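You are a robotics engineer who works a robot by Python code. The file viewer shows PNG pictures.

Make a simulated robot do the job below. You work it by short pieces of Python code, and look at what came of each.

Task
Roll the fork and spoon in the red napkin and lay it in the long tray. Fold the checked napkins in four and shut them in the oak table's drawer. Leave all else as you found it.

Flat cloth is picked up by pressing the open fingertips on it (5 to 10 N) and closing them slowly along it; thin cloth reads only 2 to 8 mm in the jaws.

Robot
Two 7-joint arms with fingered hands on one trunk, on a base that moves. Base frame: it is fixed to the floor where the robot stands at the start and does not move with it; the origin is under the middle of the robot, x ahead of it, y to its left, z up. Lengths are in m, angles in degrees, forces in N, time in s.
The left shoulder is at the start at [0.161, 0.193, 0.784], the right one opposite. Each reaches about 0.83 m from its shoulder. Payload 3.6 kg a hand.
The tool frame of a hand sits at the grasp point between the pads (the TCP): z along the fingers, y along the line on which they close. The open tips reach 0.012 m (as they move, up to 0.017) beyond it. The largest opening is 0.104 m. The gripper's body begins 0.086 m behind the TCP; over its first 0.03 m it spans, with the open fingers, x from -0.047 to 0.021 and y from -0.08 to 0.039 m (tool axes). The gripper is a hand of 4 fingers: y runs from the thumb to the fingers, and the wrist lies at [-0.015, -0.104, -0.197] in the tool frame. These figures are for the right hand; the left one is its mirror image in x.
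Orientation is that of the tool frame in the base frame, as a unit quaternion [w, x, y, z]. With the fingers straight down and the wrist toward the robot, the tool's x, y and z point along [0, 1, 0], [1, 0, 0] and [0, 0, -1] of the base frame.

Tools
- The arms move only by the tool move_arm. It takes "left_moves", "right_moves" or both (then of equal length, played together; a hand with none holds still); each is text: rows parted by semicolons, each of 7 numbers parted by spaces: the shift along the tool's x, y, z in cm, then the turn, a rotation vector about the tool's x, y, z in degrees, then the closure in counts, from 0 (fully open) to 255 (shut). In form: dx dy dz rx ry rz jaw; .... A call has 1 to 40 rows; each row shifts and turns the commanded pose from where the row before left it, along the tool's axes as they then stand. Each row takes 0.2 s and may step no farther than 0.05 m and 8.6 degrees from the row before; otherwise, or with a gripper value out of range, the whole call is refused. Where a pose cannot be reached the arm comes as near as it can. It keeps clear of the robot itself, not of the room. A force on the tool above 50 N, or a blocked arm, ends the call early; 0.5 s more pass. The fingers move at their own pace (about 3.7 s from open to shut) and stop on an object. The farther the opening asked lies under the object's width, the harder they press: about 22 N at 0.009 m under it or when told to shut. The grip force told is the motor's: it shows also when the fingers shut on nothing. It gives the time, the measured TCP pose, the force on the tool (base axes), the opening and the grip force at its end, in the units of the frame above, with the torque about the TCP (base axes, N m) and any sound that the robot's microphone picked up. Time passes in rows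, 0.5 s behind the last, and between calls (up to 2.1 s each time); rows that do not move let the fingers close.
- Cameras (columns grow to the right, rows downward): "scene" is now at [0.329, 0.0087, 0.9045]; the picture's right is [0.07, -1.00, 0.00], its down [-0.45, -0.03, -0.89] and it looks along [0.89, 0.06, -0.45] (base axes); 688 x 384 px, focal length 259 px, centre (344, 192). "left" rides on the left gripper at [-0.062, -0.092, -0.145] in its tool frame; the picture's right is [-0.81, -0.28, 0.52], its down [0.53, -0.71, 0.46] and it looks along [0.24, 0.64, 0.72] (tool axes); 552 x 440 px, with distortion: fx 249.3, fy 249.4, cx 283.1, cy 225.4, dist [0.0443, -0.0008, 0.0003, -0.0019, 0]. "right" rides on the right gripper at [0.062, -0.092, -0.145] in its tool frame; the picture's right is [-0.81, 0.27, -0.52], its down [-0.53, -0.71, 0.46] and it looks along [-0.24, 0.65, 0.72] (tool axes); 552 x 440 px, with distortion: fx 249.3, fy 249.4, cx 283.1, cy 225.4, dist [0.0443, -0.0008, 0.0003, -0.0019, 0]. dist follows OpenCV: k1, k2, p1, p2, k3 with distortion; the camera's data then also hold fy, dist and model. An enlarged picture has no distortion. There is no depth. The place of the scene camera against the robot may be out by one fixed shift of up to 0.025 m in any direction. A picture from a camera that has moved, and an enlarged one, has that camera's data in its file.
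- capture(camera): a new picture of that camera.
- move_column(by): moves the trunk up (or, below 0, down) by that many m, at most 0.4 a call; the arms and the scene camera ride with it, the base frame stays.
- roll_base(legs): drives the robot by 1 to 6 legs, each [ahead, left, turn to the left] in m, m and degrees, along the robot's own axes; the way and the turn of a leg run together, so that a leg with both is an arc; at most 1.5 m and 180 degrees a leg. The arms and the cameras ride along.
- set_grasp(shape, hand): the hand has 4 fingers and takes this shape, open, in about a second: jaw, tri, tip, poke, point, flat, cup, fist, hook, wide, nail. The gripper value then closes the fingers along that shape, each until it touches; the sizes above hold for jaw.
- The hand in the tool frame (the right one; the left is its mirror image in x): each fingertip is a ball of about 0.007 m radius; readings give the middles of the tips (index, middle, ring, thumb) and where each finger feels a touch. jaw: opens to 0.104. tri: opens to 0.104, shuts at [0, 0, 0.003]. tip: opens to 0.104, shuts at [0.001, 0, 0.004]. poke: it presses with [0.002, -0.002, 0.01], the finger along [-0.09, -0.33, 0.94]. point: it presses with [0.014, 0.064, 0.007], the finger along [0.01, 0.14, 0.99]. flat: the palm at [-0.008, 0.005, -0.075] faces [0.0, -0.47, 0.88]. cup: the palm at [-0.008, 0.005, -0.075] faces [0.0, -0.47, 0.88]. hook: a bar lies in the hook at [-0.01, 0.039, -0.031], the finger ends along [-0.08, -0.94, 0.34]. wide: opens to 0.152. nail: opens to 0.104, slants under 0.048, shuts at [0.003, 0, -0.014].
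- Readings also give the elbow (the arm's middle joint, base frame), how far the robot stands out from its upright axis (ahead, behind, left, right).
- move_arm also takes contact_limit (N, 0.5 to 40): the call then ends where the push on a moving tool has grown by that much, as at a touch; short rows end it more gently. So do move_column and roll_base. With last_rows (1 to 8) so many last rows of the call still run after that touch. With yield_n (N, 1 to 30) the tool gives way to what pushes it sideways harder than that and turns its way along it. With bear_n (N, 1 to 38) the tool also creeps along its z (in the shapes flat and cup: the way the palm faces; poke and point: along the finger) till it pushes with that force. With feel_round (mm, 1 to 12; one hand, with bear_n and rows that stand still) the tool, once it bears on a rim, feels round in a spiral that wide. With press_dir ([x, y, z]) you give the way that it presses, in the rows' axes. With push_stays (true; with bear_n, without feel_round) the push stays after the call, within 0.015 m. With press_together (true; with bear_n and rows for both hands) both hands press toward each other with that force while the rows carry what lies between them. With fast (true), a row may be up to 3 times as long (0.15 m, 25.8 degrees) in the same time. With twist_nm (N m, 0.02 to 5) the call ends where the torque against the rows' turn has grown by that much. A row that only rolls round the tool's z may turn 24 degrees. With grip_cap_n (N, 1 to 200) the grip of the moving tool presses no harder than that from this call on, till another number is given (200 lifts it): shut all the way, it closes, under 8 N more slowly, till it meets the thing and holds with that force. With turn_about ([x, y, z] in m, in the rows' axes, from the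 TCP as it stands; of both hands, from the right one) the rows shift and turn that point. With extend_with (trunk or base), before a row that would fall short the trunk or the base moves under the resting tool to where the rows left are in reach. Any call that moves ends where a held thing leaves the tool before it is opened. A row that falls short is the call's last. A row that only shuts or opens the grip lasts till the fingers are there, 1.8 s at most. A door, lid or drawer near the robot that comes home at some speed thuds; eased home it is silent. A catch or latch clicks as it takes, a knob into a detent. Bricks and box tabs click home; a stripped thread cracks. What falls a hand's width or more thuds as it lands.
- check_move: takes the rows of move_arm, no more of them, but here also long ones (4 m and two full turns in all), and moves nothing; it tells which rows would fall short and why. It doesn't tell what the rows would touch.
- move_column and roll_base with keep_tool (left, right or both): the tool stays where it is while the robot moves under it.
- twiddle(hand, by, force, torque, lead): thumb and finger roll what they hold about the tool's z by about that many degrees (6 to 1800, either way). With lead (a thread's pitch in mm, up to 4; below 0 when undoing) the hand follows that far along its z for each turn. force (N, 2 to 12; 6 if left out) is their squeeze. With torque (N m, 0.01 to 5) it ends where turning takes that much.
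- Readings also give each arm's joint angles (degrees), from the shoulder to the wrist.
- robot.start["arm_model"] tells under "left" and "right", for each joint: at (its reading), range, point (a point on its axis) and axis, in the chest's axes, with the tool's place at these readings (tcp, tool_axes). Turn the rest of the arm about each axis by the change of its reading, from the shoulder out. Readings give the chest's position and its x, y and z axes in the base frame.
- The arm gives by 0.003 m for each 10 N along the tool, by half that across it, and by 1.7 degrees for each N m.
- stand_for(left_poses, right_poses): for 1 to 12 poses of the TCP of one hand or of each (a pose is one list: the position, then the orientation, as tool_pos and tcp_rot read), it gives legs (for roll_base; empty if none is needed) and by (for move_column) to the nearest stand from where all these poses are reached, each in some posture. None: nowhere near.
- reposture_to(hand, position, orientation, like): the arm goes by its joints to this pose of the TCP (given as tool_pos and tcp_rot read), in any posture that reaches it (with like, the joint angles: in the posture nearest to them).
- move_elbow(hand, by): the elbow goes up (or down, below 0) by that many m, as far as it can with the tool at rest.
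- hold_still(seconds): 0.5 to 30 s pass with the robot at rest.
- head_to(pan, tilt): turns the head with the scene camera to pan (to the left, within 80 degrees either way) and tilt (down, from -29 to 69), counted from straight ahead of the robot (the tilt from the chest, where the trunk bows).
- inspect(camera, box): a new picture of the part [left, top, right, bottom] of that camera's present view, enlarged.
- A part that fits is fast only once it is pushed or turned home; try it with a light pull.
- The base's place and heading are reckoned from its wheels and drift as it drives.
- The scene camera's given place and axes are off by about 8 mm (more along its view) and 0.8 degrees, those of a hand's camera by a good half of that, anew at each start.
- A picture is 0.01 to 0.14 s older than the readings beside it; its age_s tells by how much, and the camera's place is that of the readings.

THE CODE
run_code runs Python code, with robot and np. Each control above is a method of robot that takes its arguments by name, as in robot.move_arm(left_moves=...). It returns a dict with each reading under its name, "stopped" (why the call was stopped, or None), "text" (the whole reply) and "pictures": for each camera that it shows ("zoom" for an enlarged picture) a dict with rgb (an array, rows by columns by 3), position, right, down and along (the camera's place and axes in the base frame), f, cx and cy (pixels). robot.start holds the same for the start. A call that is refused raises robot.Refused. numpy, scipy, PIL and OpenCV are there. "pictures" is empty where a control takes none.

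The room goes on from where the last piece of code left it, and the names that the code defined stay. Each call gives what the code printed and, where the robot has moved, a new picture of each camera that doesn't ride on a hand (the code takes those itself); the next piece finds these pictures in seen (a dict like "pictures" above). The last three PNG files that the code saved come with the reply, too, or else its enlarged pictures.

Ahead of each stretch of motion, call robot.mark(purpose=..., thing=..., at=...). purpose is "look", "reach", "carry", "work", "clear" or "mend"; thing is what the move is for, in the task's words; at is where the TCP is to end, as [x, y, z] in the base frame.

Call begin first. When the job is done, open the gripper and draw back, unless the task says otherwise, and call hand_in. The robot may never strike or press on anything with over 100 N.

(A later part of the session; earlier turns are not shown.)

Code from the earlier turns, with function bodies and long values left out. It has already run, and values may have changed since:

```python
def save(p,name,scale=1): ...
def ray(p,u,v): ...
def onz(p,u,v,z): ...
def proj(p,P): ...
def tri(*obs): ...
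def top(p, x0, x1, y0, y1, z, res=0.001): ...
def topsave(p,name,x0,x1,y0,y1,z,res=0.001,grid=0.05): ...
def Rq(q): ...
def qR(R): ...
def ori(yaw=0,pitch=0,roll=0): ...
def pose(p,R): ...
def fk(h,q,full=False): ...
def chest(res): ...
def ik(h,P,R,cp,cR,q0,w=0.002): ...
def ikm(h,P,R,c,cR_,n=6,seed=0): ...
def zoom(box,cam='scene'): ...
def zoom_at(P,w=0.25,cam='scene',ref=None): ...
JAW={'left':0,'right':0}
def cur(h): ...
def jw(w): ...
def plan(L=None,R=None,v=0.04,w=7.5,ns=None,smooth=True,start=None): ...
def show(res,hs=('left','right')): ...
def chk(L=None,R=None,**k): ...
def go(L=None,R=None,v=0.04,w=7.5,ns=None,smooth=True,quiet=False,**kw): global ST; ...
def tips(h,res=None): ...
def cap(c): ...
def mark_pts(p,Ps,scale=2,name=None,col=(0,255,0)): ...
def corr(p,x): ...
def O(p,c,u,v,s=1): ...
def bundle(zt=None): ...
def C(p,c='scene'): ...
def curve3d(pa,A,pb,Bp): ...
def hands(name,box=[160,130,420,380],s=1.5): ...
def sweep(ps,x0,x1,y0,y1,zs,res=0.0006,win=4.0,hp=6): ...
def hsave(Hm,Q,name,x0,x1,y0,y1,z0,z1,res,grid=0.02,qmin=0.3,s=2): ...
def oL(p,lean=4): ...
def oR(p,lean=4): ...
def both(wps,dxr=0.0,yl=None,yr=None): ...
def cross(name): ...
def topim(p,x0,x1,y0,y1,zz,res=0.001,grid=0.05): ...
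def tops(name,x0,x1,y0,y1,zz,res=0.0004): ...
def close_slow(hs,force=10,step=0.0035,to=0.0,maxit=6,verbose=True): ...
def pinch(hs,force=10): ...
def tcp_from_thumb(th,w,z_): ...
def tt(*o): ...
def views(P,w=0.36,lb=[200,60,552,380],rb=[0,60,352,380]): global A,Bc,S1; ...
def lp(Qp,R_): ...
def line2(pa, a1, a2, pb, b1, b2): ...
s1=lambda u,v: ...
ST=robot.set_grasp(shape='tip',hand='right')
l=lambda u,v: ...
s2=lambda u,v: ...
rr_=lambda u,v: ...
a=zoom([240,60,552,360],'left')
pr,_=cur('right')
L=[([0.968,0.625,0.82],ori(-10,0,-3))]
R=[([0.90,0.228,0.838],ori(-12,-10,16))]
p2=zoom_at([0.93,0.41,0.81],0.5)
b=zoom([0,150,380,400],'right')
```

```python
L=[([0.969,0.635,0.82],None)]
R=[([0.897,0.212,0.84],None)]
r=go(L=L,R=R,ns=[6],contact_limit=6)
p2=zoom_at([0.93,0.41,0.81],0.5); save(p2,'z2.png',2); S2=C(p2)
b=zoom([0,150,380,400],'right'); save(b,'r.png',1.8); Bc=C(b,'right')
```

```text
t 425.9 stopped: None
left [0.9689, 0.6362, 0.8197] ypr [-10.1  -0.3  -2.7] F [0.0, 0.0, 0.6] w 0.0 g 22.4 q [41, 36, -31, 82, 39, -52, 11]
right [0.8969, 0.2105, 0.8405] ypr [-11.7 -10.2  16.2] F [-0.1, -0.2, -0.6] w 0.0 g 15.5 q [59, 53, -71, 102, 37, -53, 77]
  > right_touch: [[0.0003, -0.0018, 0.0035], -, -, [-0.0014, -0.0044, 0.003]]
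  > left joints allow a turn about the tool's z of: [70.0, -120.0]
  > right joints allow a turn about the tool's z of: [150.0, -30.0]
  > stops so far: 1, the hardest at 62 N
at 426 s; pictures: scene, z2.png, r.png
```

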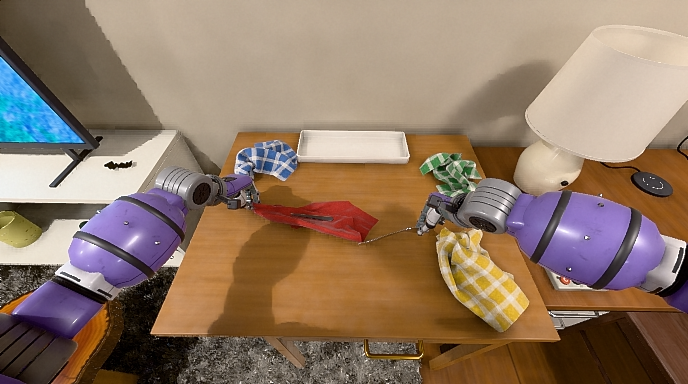

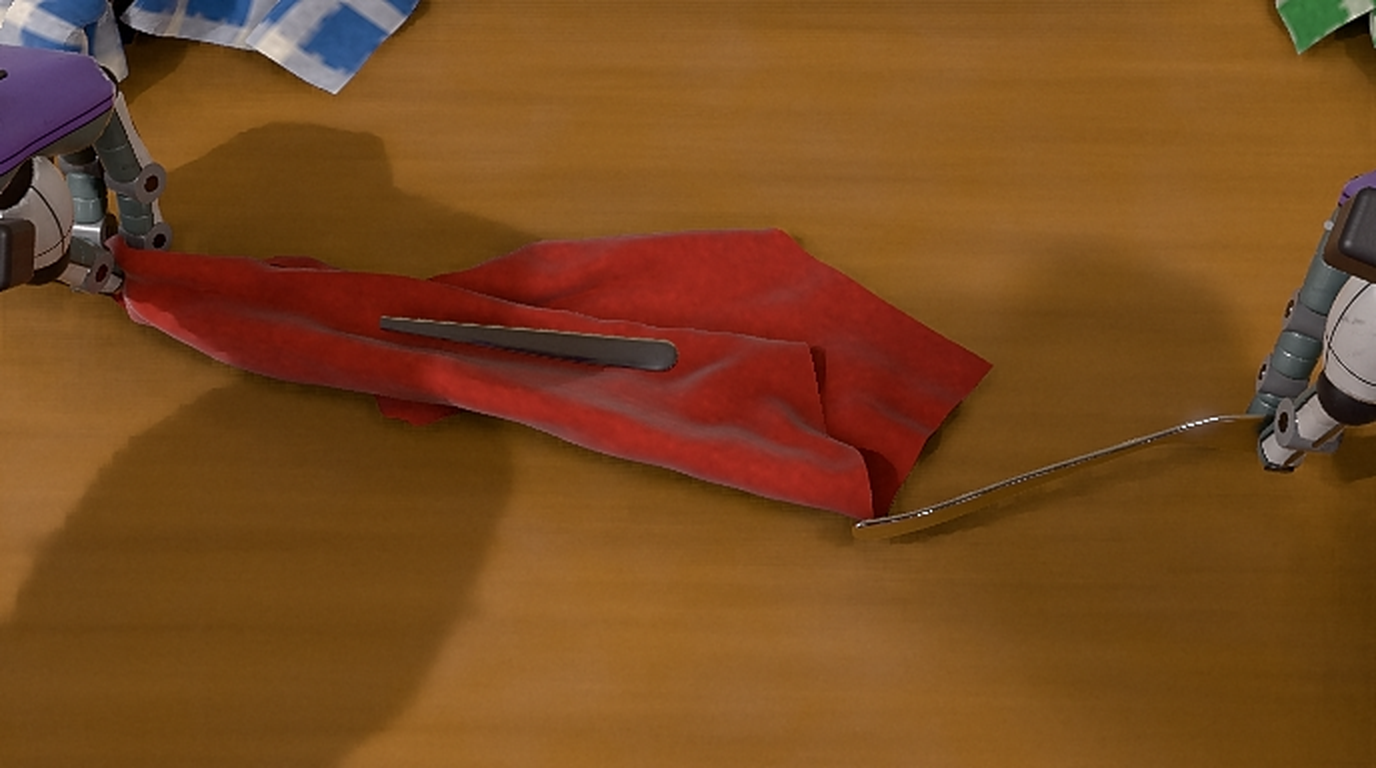

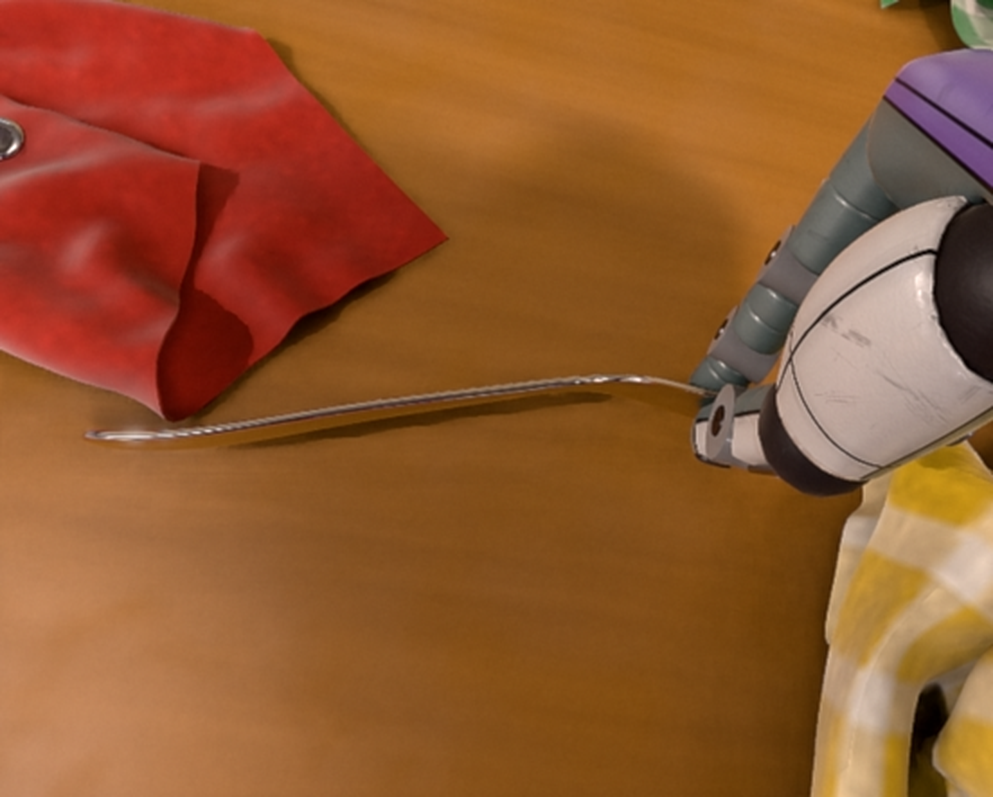

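```python
robot.mark(purpose='mend',thing='fork',at=[0.768,0.255,0.819])
R=[([0.83,0.24,0.845],ori(-18,6,14)),([0.768,0.255,0.822],ori(-22,24,12))]
chk(R=R,ns=[6,6])
r=go(R=R,ns=[6,6])
print(np.round(tips('right'),4))
p2=zoom_at([0.78,0.32,0.81],0.35); save(p2,'z2.png',2); S2=C(p2)
b=zoom([0,150,380,440],'right'); save(b,'r.png',1.8); Bc=C(b,'right')
```

```text
12 rows; every row is in reach
right fingertips at the last pose, as now bent (base frame): [[0.772, 0.257, 0.82], [0.737, 0.246, 0.872], [0.728, 0.231, 0.874], [0.761, 0.255, 0.815]]
t 428.9 stopped: None
right [0.768, 0.2562, 0.8222] ypr [-22.2  23.9  11.9] F [0.4, -0.4, 0.1] w 0.0 g 14.9 q [32, 44, -83, 121, -41, -86, 113]
  > right_touch: [[0.0002, -0.0015, 0.0037], -, -, [-0.0002, -0.0048, 0.0033]]
  > right joints allow a turn about the tool's z of: [100.0, -130.0]
  > stops so far: 1, the hardest at 62 N
[[0.7718 0.2569 0.8191]
 [0.7365 0.2468 0.8723]
 [0.7287 0.2319 0.8741]
 [0.7624 0.2585 0.8147]]
at 429 s; pictures: scene, z2.png, r.png
```

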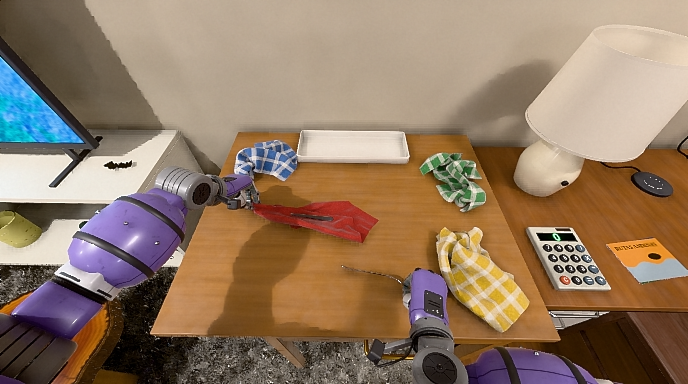

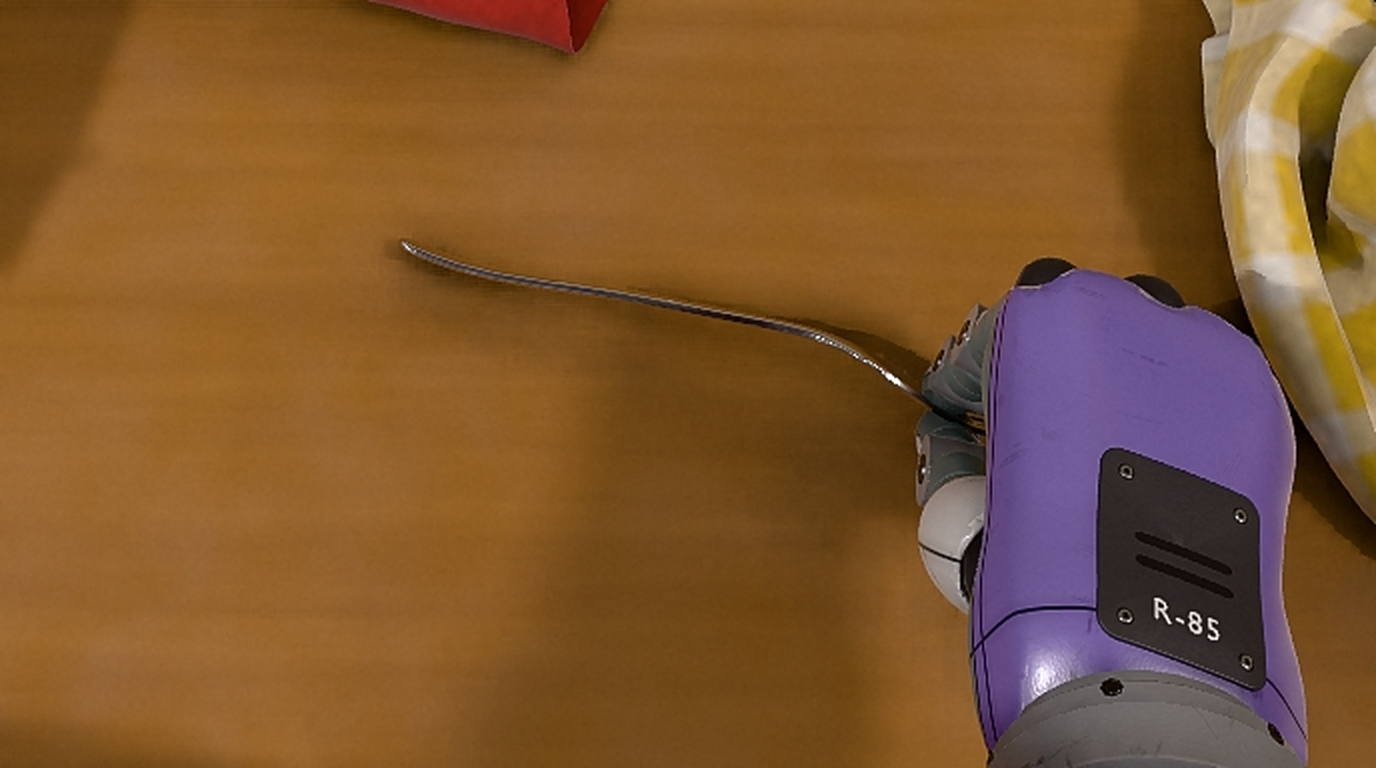

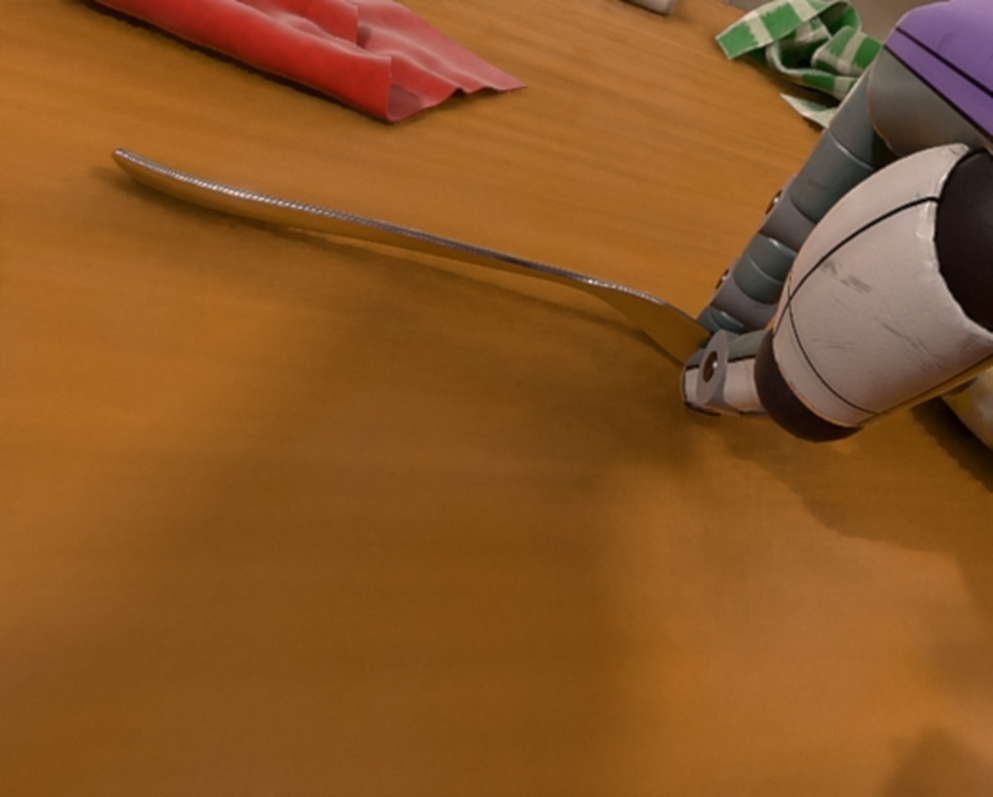

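```python
R=[([0.762,0.256,0.821],ori(-9,24,10))]
r=go(R=R,ns=[3],quiet=True)
R=[([0.750,0.258,0.823],None,jw(0.014)),([0.738,0.26,0.8245],None,jw(0.026)),([0.738,0.26,0.8245],None),([0.742,0.26,0.86],ori(-5,15,8),jw(0.03))]
r=go(R=R,ns=[3,3,1,4],smooth=False)
robot.mark(purpose='mend',thing='spoon',at=[0.92,0.42,0.88])
r=go(R=[([0.85,0.33,0.90],ori(-5,0,10))],ns=[4],quiet=True)
ST=robot.set_grasp(shape='jaw',hand='right'); JAW['right']=0
p2=zoom_at([0.86,0.42,0.81],0.55); save(p2,'z2.png',2); S2=C(p2)
b=zoom([0,100,380,440],'right'); save(b,'r.png',1.8); Bc=C(b,'right')
a=zoom([240,60,552,360],'left'); save(a,'l.png',1.8); A=C(a,'left')
```

```text
t 432.6 stopped: None
right [0.7413, 0.2601, 0.8603] ypr [-4.8 14.9  8.2] F [-0.1, -0.4, 0.2] w 0.0302 g 0.0 q [39, 56, -85, 135, -27, -77, 100]
  > right joints allow a turn about the tool's z of: [80.0, -100.0]
  > stops so far: 1, the hardest at 62 N
at 436 s; pictures: scene, z2.png, r.png, l.png
```

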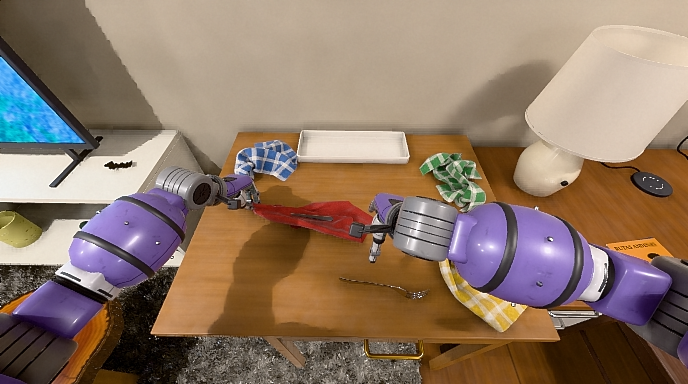

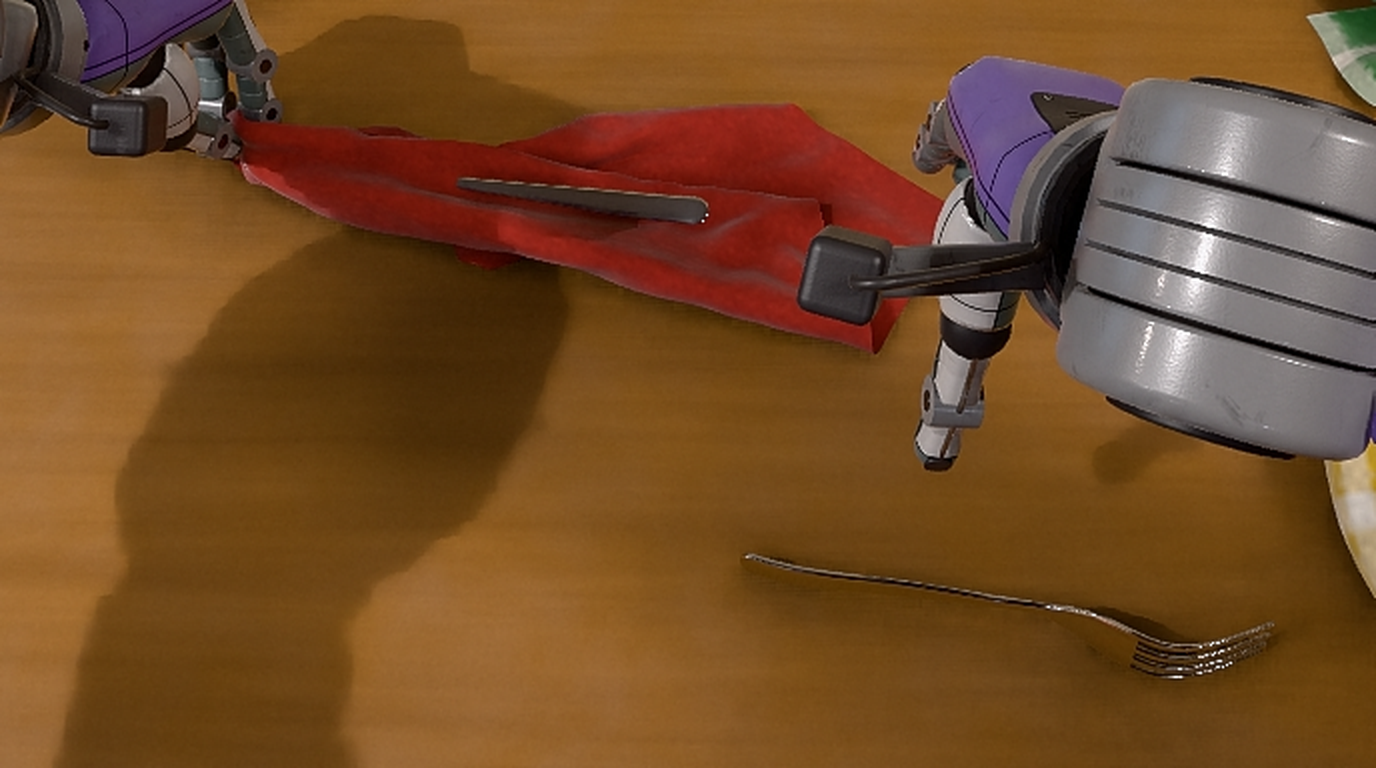

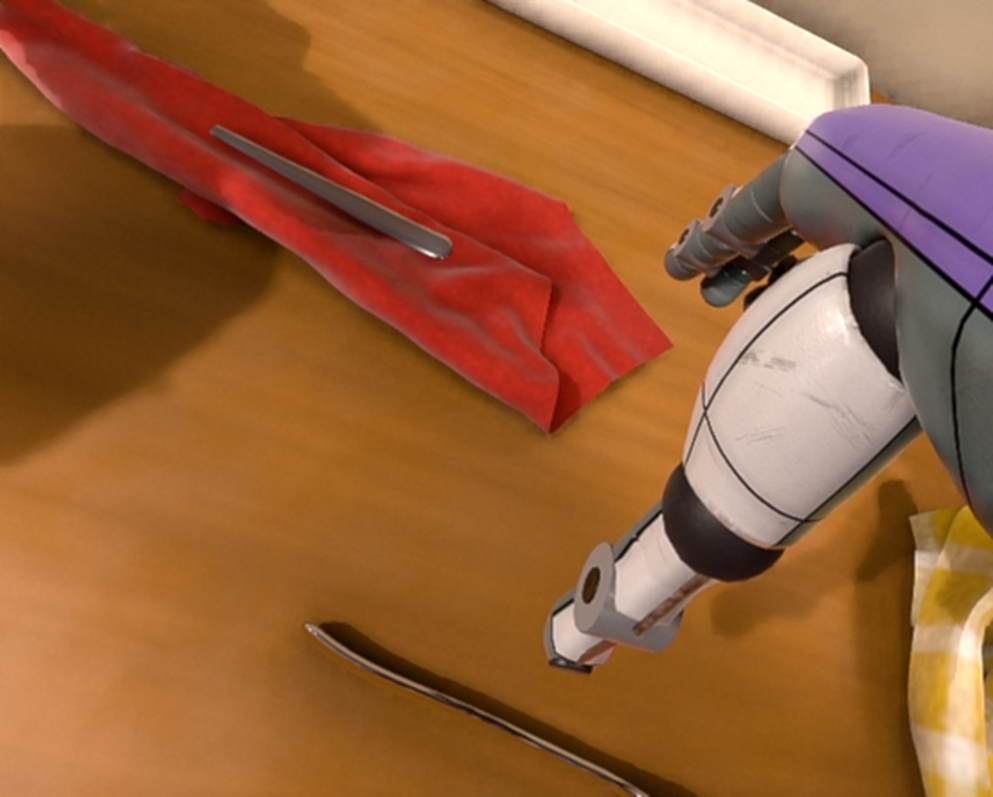

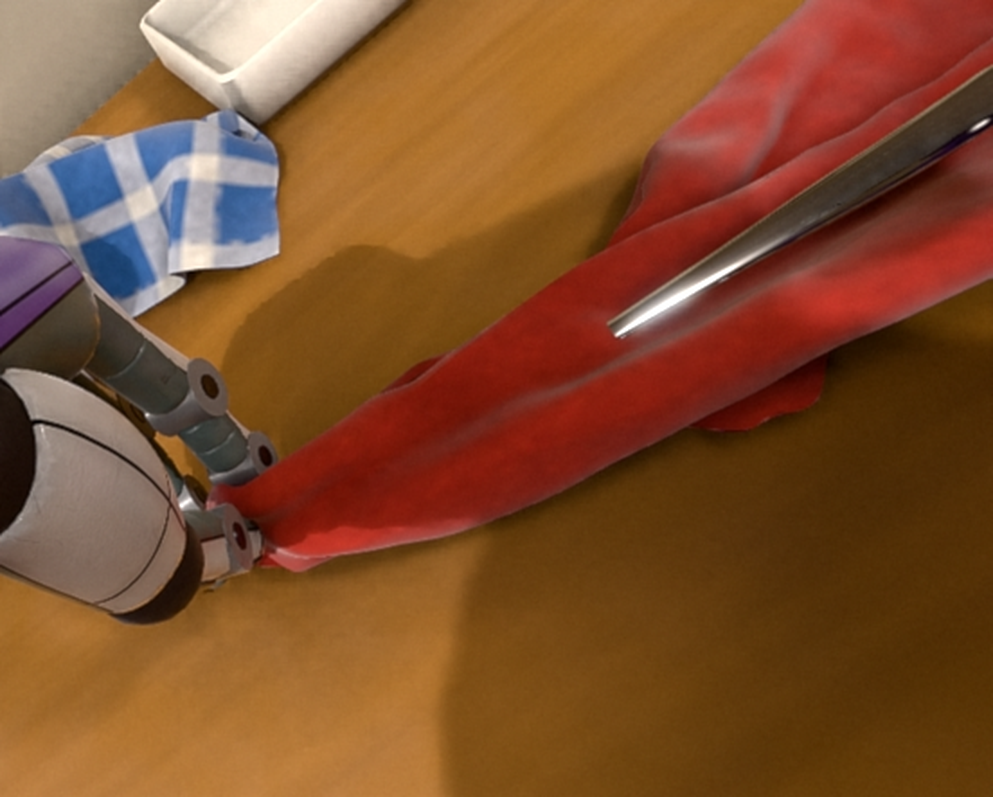

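```python
p2=zoom_at([0.95,0.48,0.82],0.22); save(p2,'z2.png',2); S2=C(p2)
b=zoom([60,130,200,230],'right'); save(b,'r.png',2); Bc=C(b,'right')
a=zoom([400,70,552,210],'left'); save(a,'l.png',1.8); A=C(a,'left')
```

```text
at 439 s; pictures: z2.png, r.png, l.png
```

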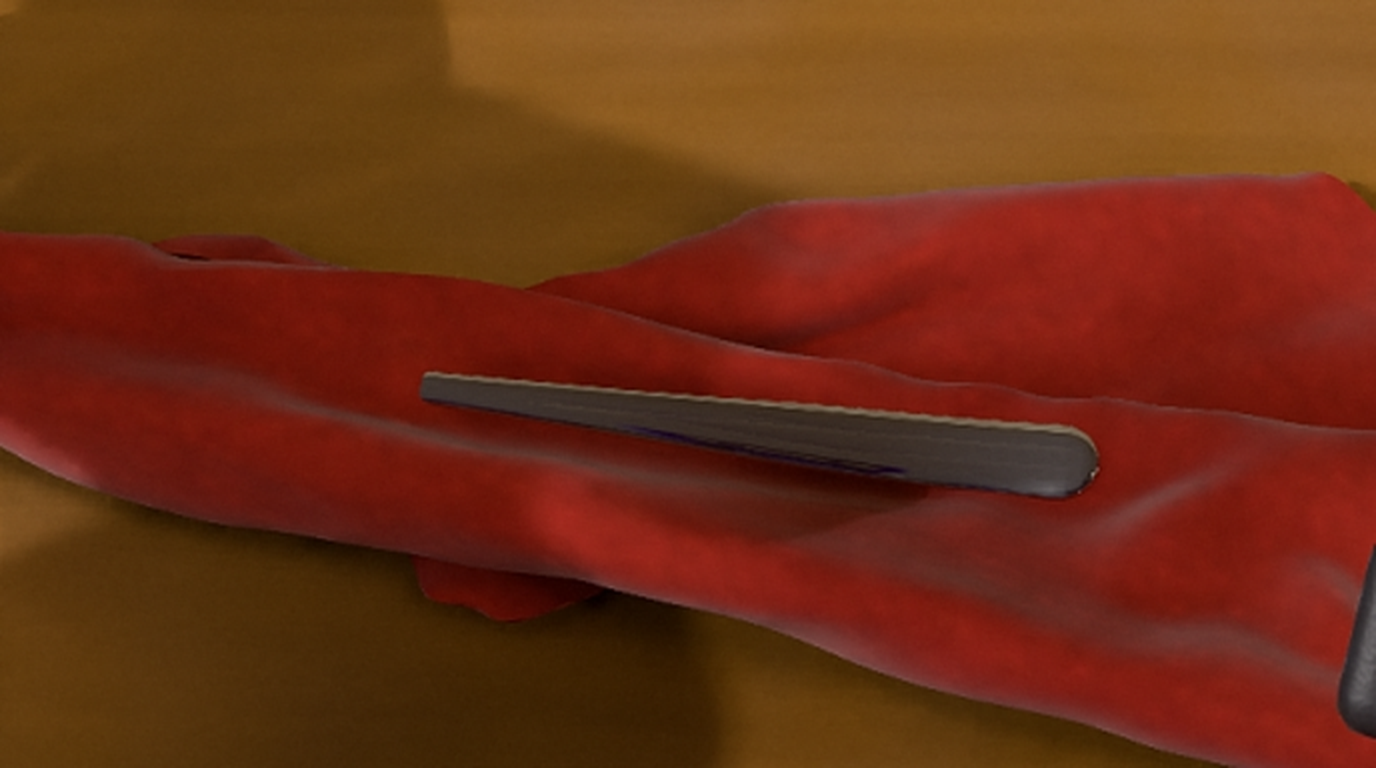

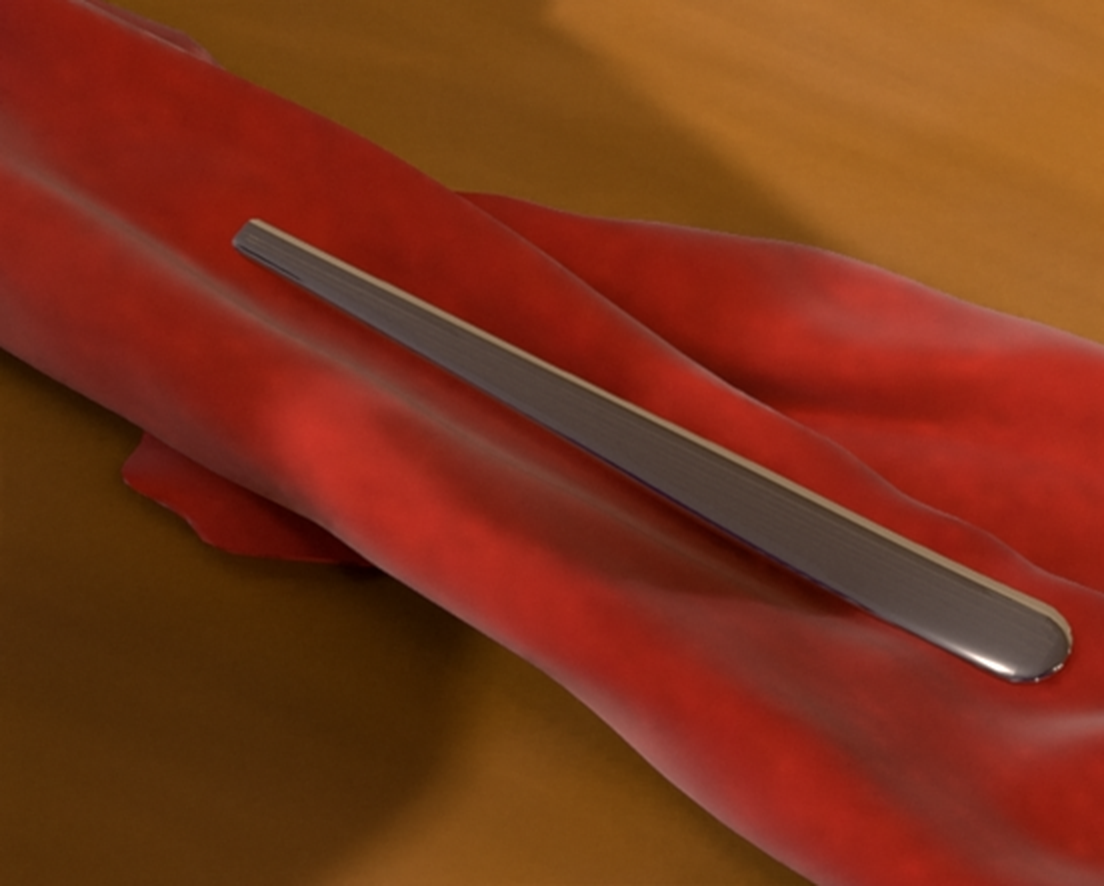

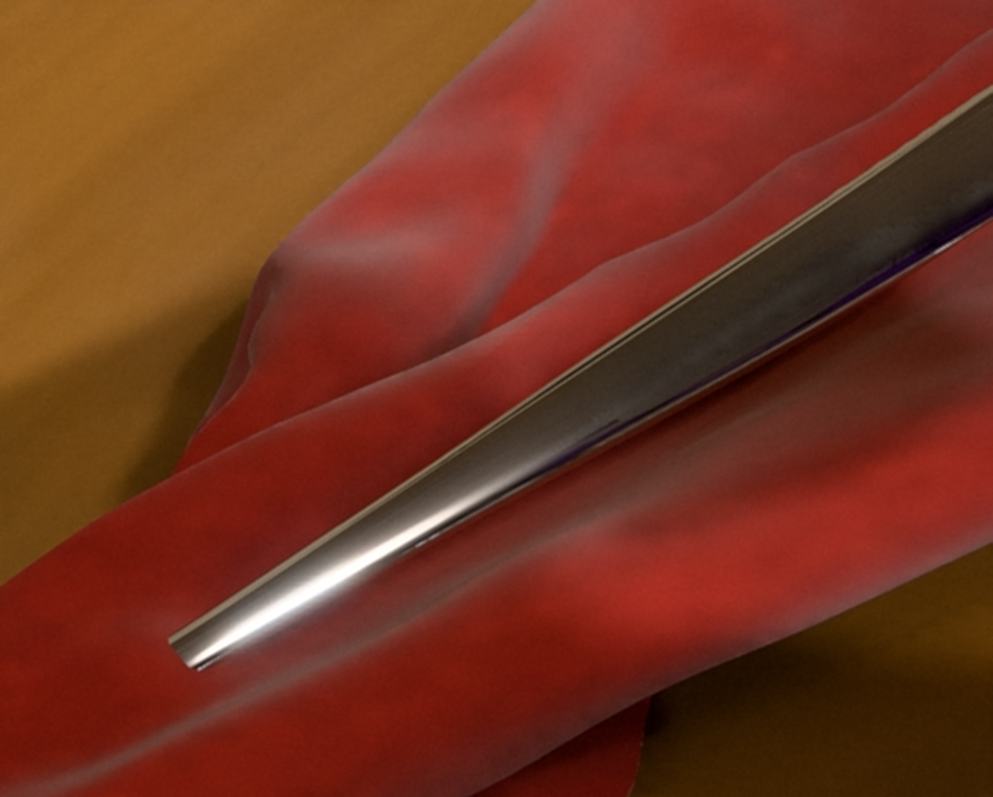

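```python
rr_=lambda u,v:(Bc,u/2,v/2)
print('hole far',tt(l(170,640),s2(425,374),rr_(254,220)))
print('hole near',tt(l(194,669),s2(420,401),rr_(234,243)))
print('end',tt(s2(1098,466),rr_(1071,652)))
print('far edge',line2(A,(500/1.8,416/1.8),(950/1.8,113/1.8),Bc,(400/2,292/2),(950/2,562/2)))
print('near edge',line2(A,(500/1.8,505/1.8),(950/1.8,243/1.8),Bc,(400/2,342/2),(950/2,655/2)))
print('flap edge',line2(A,(200/1.8,462/1.8),(700/1.8,220/1.8),Bc,(500/2,222/2),(750/2,398/2)))
```

```text
hole far ([0.9544, 0.53, 0.818], [0.0006, 0.0001, 0.0006])
hole near ([0.9506, 0.5305, 0.8164], [0.0006, 0.0004, 0.001])
end ([0.9485, 0.4194, 0.8021], [0.0011, 0.0011])
far edge [[0.946  0.4953 0.825 ]
 [0.948  0.4354 0.8133]]
near edge [[0.8246 0.6477 1.0392]
 [0.7354 0.8592 1.2337]]
flap edge [[0.9749 0.5065 0.8115]
 [0.9596 0.4517 0.8086]]
at 439 s; pictures: none, as the robot has not moved
```

```python
pl,_=cur('left')
robot.mark(purpose='mend',thing='red napkin corner',at=[0.965,0.635,0.865])
r=go(L=[(pl+[0,-0.004,-0.003],None,jw(0.028)),(None,None),([0.962,0.64,0.87],ori(-10,0,-6),jw(0.036))],R=[([0.89,0.345,0.89],ori(-8,0,6),jw(0.07)),(None,None,jw(0.06)),([0.925,0.36,0.87],ori(-8,-0.5,4),jw(0.044))],ns=[6,1,4])
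p2=zoom_at([0.95,0.50,0.82],0.42); save(p2,'z2.png',2); S2=C(p2)
b=zoom([130,200,380,420],'right'); save(b,'r.png',1.6); Bc=C(b,'right')
a=zoom([220,170,480,400],'left'); save(a,'l.png',1.8); A=C(a,'left')
```

```text
t 442.7 stopped: None
left [0.9618, 0.6405, 0.8697] ypr [-9.6  0.4 -5.9] F [0.1, 0.7, -0.1] w 0.036 g 0.0 q [41, 41, -28, 90, 44, -57, 14]
right [0.9248, 0.3608, 0.8703] ypr [-7.9 -0.3  4. ] F [-0.1, -0.5, -0.1] w 0.0448 g 0.0 q [64, 25, -74, 98, 17, -79, 80]
  > left joints allow a turn about the tool's z of: [80.0, -140.0]
  > right joints allow a turn about the tool's z of: [120.0, -150.0]
  > stops so far: 1, the hardest at 62 N
at 443 s; pictures: scene, z2.png, r.png, l.png
```

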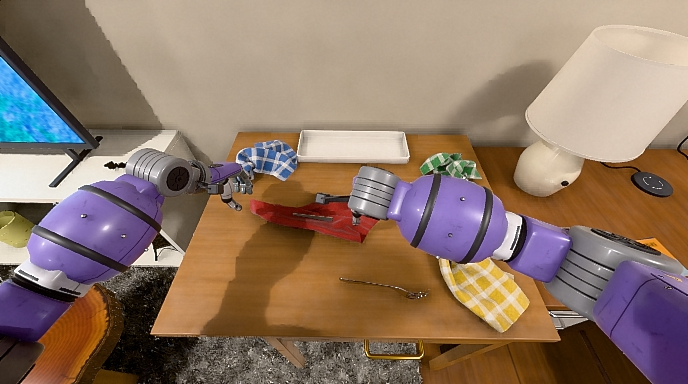

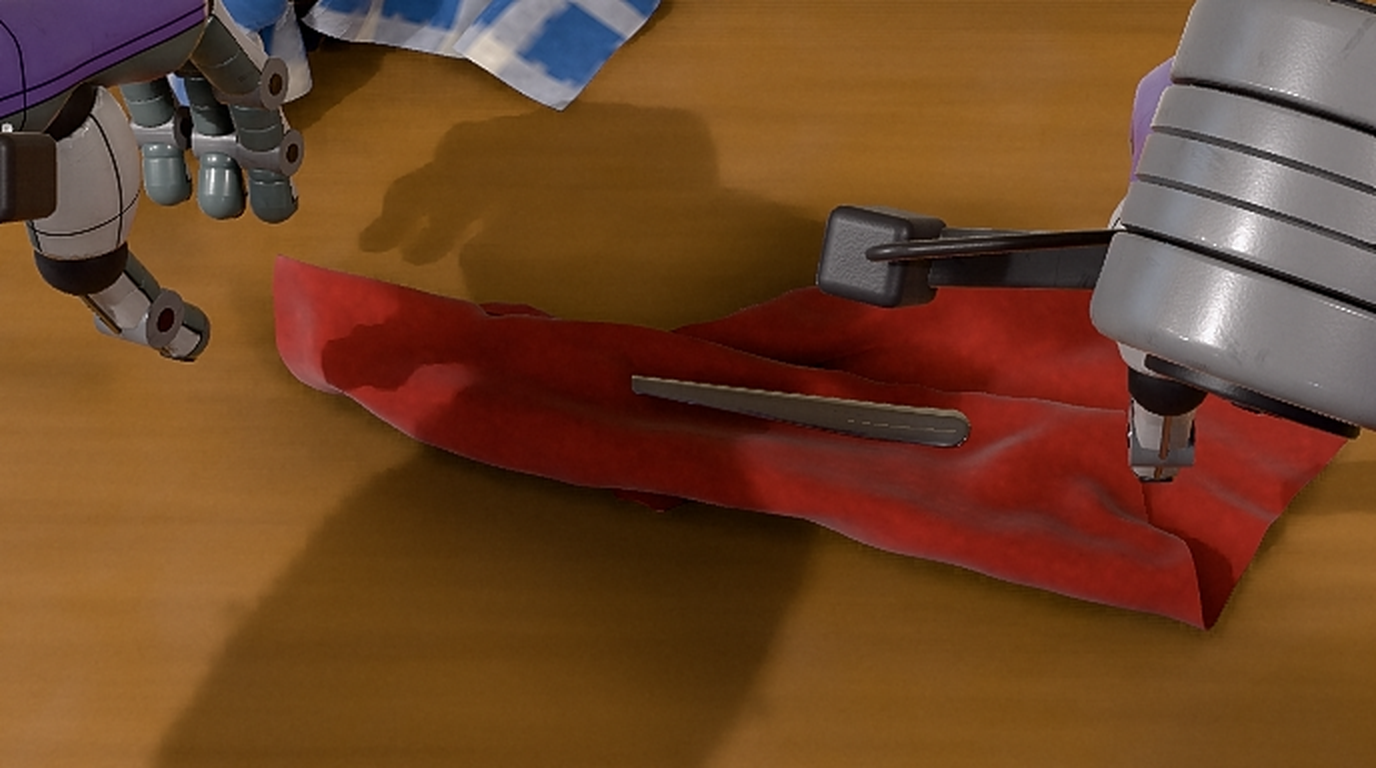

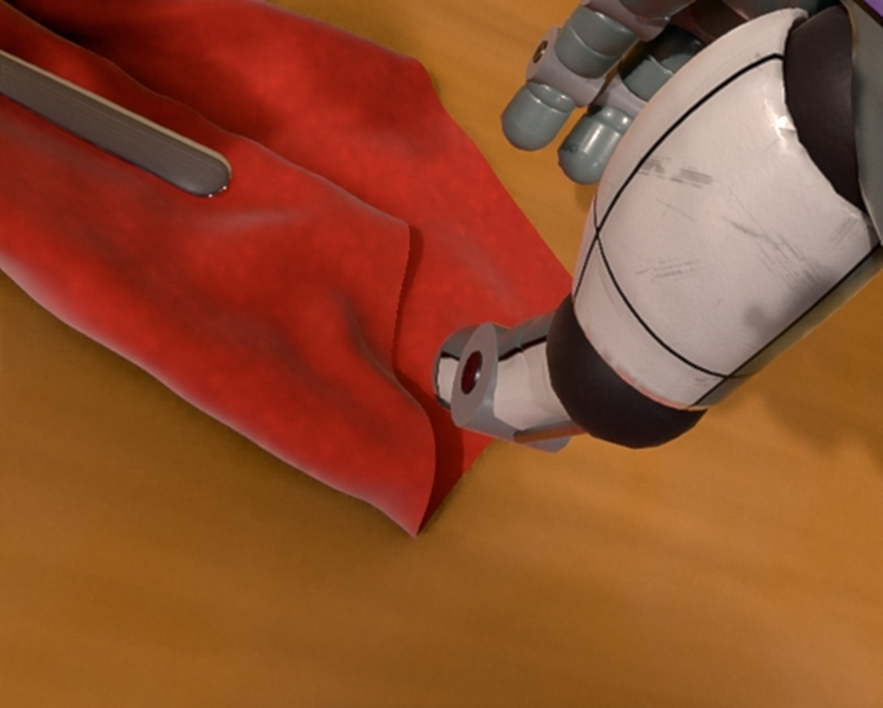

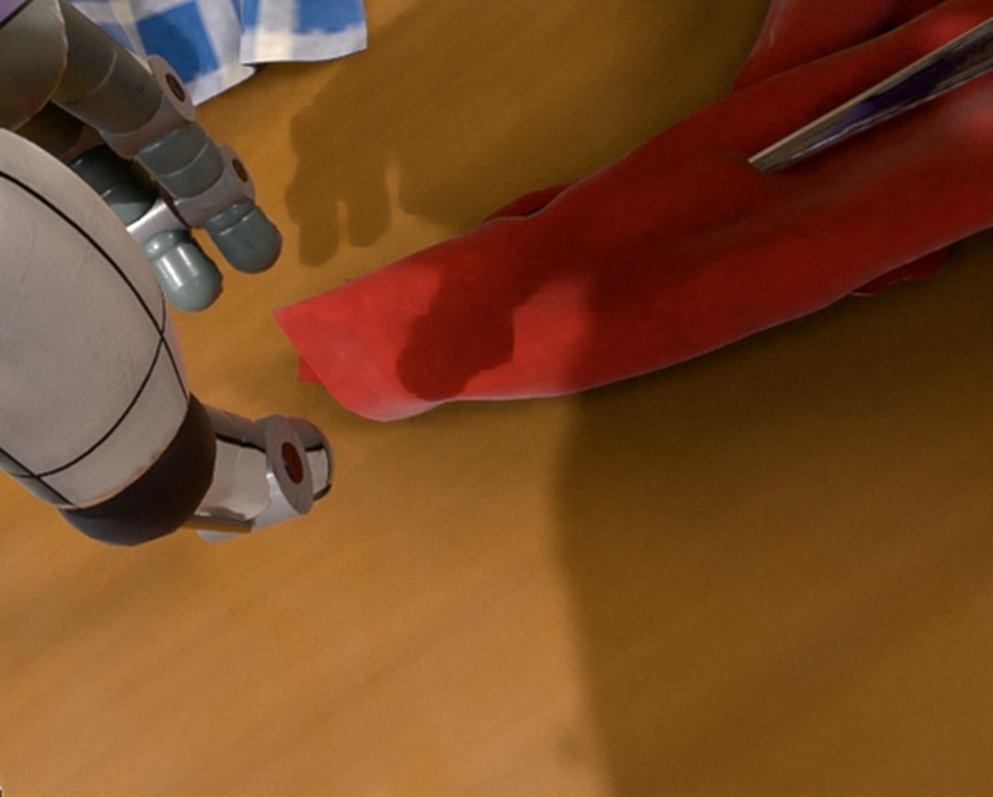

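```python
rr_=lambda u,v:(Bc,u/1.6,v/1.6)
print('Lcorner',tt(l(275,312),s2(278,255)))
print('Lfold',tt(l(388,421),s2(322,391)))
print('edge',tt(l(490,222),s2(485,310)))
print('hole',tt(l(757,166),s2(633,385)))
print('Rfold',tt(rr_(417,538),s2(1208,630)))
print('Rdent',tt(rr_(394,370),s2(1150,522)))
print('spoon end',tt(rr_(230,176),s2(968,430)))
for z_ in (0.804,0.81,0.816): print(np.round(onz(Bc,409/1.6,223/1.6,z_),4))
print(np.round(onz(A,298/1.8,381/1.8,0.803),4))
```

```text
Lcorner ([0.9882, 0.6379, 0.8364], [0.0004, 0.0004])
Lfold ([0.9713, 0.6339, 0.7858], [0.0005, 0.0005])
edge ([0.9891, 0.5786, 0.808], [0.0005, 0.0005])
hole ([0.9531, 0.5247, 0.8169], [0.0001, 0.0001])
Rfold ([0.8745, 0.3483, 0.806], [0.0004, 0.0004])
Rdent ([0.9088, 0.3645, 0.8096], [0.0005, 0.0005])
spoon end ([0.9497, 0.4201, 0.7974], [0.001, 0.001])
[0.9517 0.3687 0.804 ]
[0.9486 0.3701 0.81  ]
[0.9455 0.3716 0.816 ]
[0.988  0.6476 0.803 ]
at 443 s; pictures: none, as the robot has not moved
```

```python
robot.mark(purpose='mend',thing='red napkin corners',at=[0.982,0.624,0.827])
r=go(L=[([0.982,0.627,0.852],ori(-10,0,-4),jw(0.03)),([0.982,0.624,0.826],None)],R=[([0.919,0.387,0.845],ori(-4,-0.5,0),jw(0.044)),([0.919,0.388,0.8185],None)],ns=[3,3],quiet=True)
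r=go(L=[(None,None,jw(0.01)),(None,None,255),(None,None)],ns=[4,1,1],smooth=False)
r=pinch(['right'],9)
pr,_=cur('right'); r=go(R=[(pr+[0,0,0.01],None)],ns=[3])
b=zoom([130,200,380,420],'right'); save(b,'r.png',1.4); Bc=C(b,'right')
a=zoom([220,170,480,400],'left'); save(a,'l.png',1.4); A=C(a,'left')
```

```text
t 446.4 stopped: None
left [0.9818, 0.6245, 0.826] ypr [-10.1  -0.2  -4.2] F [0.2, 0.0, 0.4] w 0.0074 g 22.2 q [44, 34, -32, 79, 40, -53, 10]
  > left_mean force: [0.0, 0.21, 0.39]
  > right_mean force: [-0.35, -0.45, 0.3]
  > left joints allow a turn about the tool's z of: [70.0, -120.0]
  > stops so far: 1, the hardest at 62 N
t 452.2 stopped: None
right [0.9205, 0.3876, 0.8118] ypr [-4.2 -0.1  0.1] F [0.6, -2.0, 9.3] w 0.0024 g 21.9 q [62, 18, -79, 86, 12, -73, 79]
  > left_mean force: [-0.21, -0.14, 0.65]
  > right_mean force: [0.51, -1.42, 9.39]
  > right joints allow a turn about the tool's z of: [90.0, -60.0]
  > stops so far: 1, the hardest at 62 N
[[0.0091, 0.0063, 0.0035], [-0.0107, 0.0072, 0.0033], [-0.027, 0.0028, -0.0004], [0.0002, -0.005, 0.0011]]
t 453.2 stopped: None
right [0.9187, 0.388, 0.817] ypr [-4.1 -0.5  0.1] F [-0.3, -0.1, -0.1] w 0.0013 g 22.0 q [62, 18, -79, 88, 13, -74, 78]
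  > right joints allow a turn about the tool's z of: [90.0, -60.0]
  > stops so far: 1, the hardest at 62 N
at 453 s; pictures: scene, r.png, l.png
```

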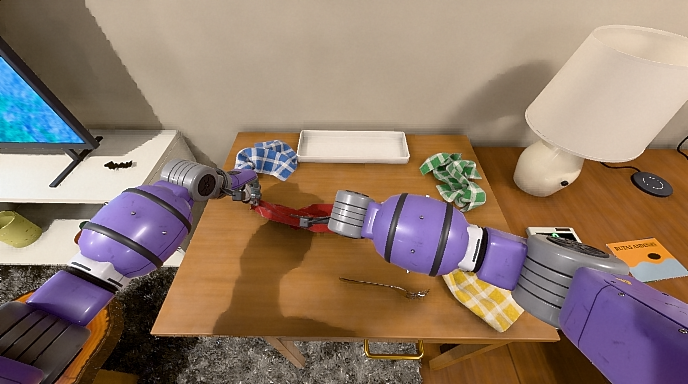

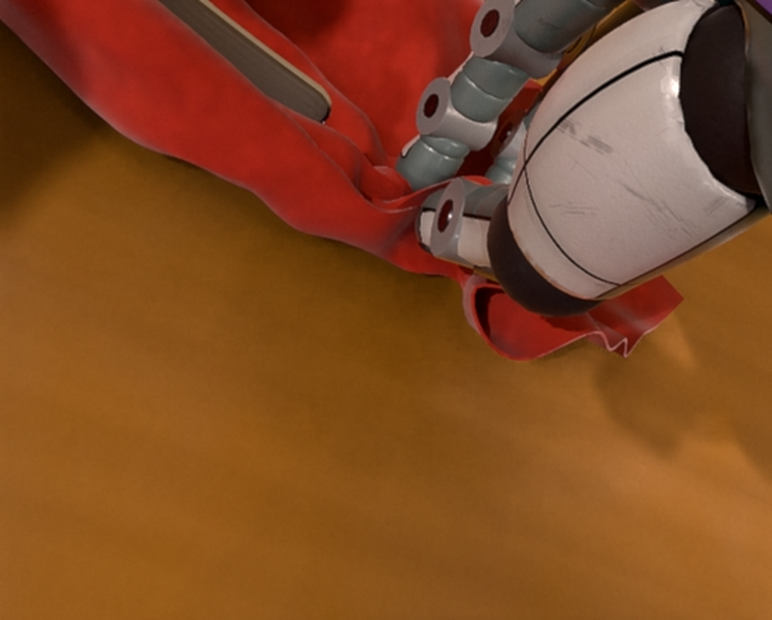

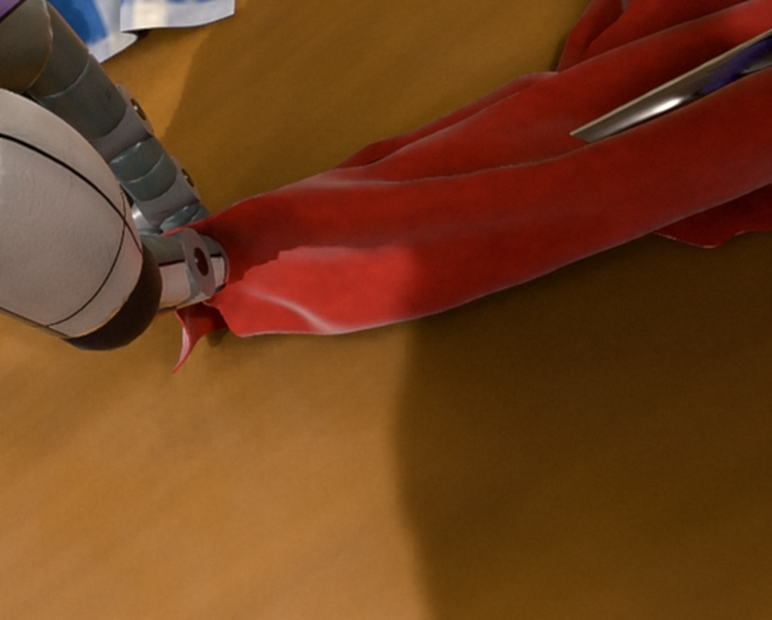

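```python
robot.mark(purpose='mend',thing='red napkin corner',at=[0.885,0.595,0.845])
L=[([0.968,0.615,0.862],ori(-4,-4,-6)),([0.925,0.607,0.868],ori(6,-12,-8)),([0.885,0.595,0.848],ori(12,-20,-8))]
r=go(L=L,ns=[4,4,4],contact_limit=5)
p2=zoom_at([0.94,0.52,0.82],0.35); save(p2,'z2.png',2); S2=C(p2)
b=zoom([0,80,260,300],'right'); save(b,'r.png',1.6); Bc=C(b,'right')
a=zoom([220,60,552,380],'left'); save(a,'l.png',1.8); A=C(a,'left')
```

```text
t 459.0 stopped: None
left [0.8847, 0.5952, 0.8473] ypr [ 12.  -20.1  -7.9] F [-0.3, 0.5, 0.6] w 0.0004 g 22.0 q [38, 34, -28, 98, 34, -83, 43]
  > left joints allow a turn about the tool's z of: [110.0, -120.0]
  > stops so far: 1, the hardest at 62 N
at 459 s; pictures: scene, z2.png, r.png, l.png
```

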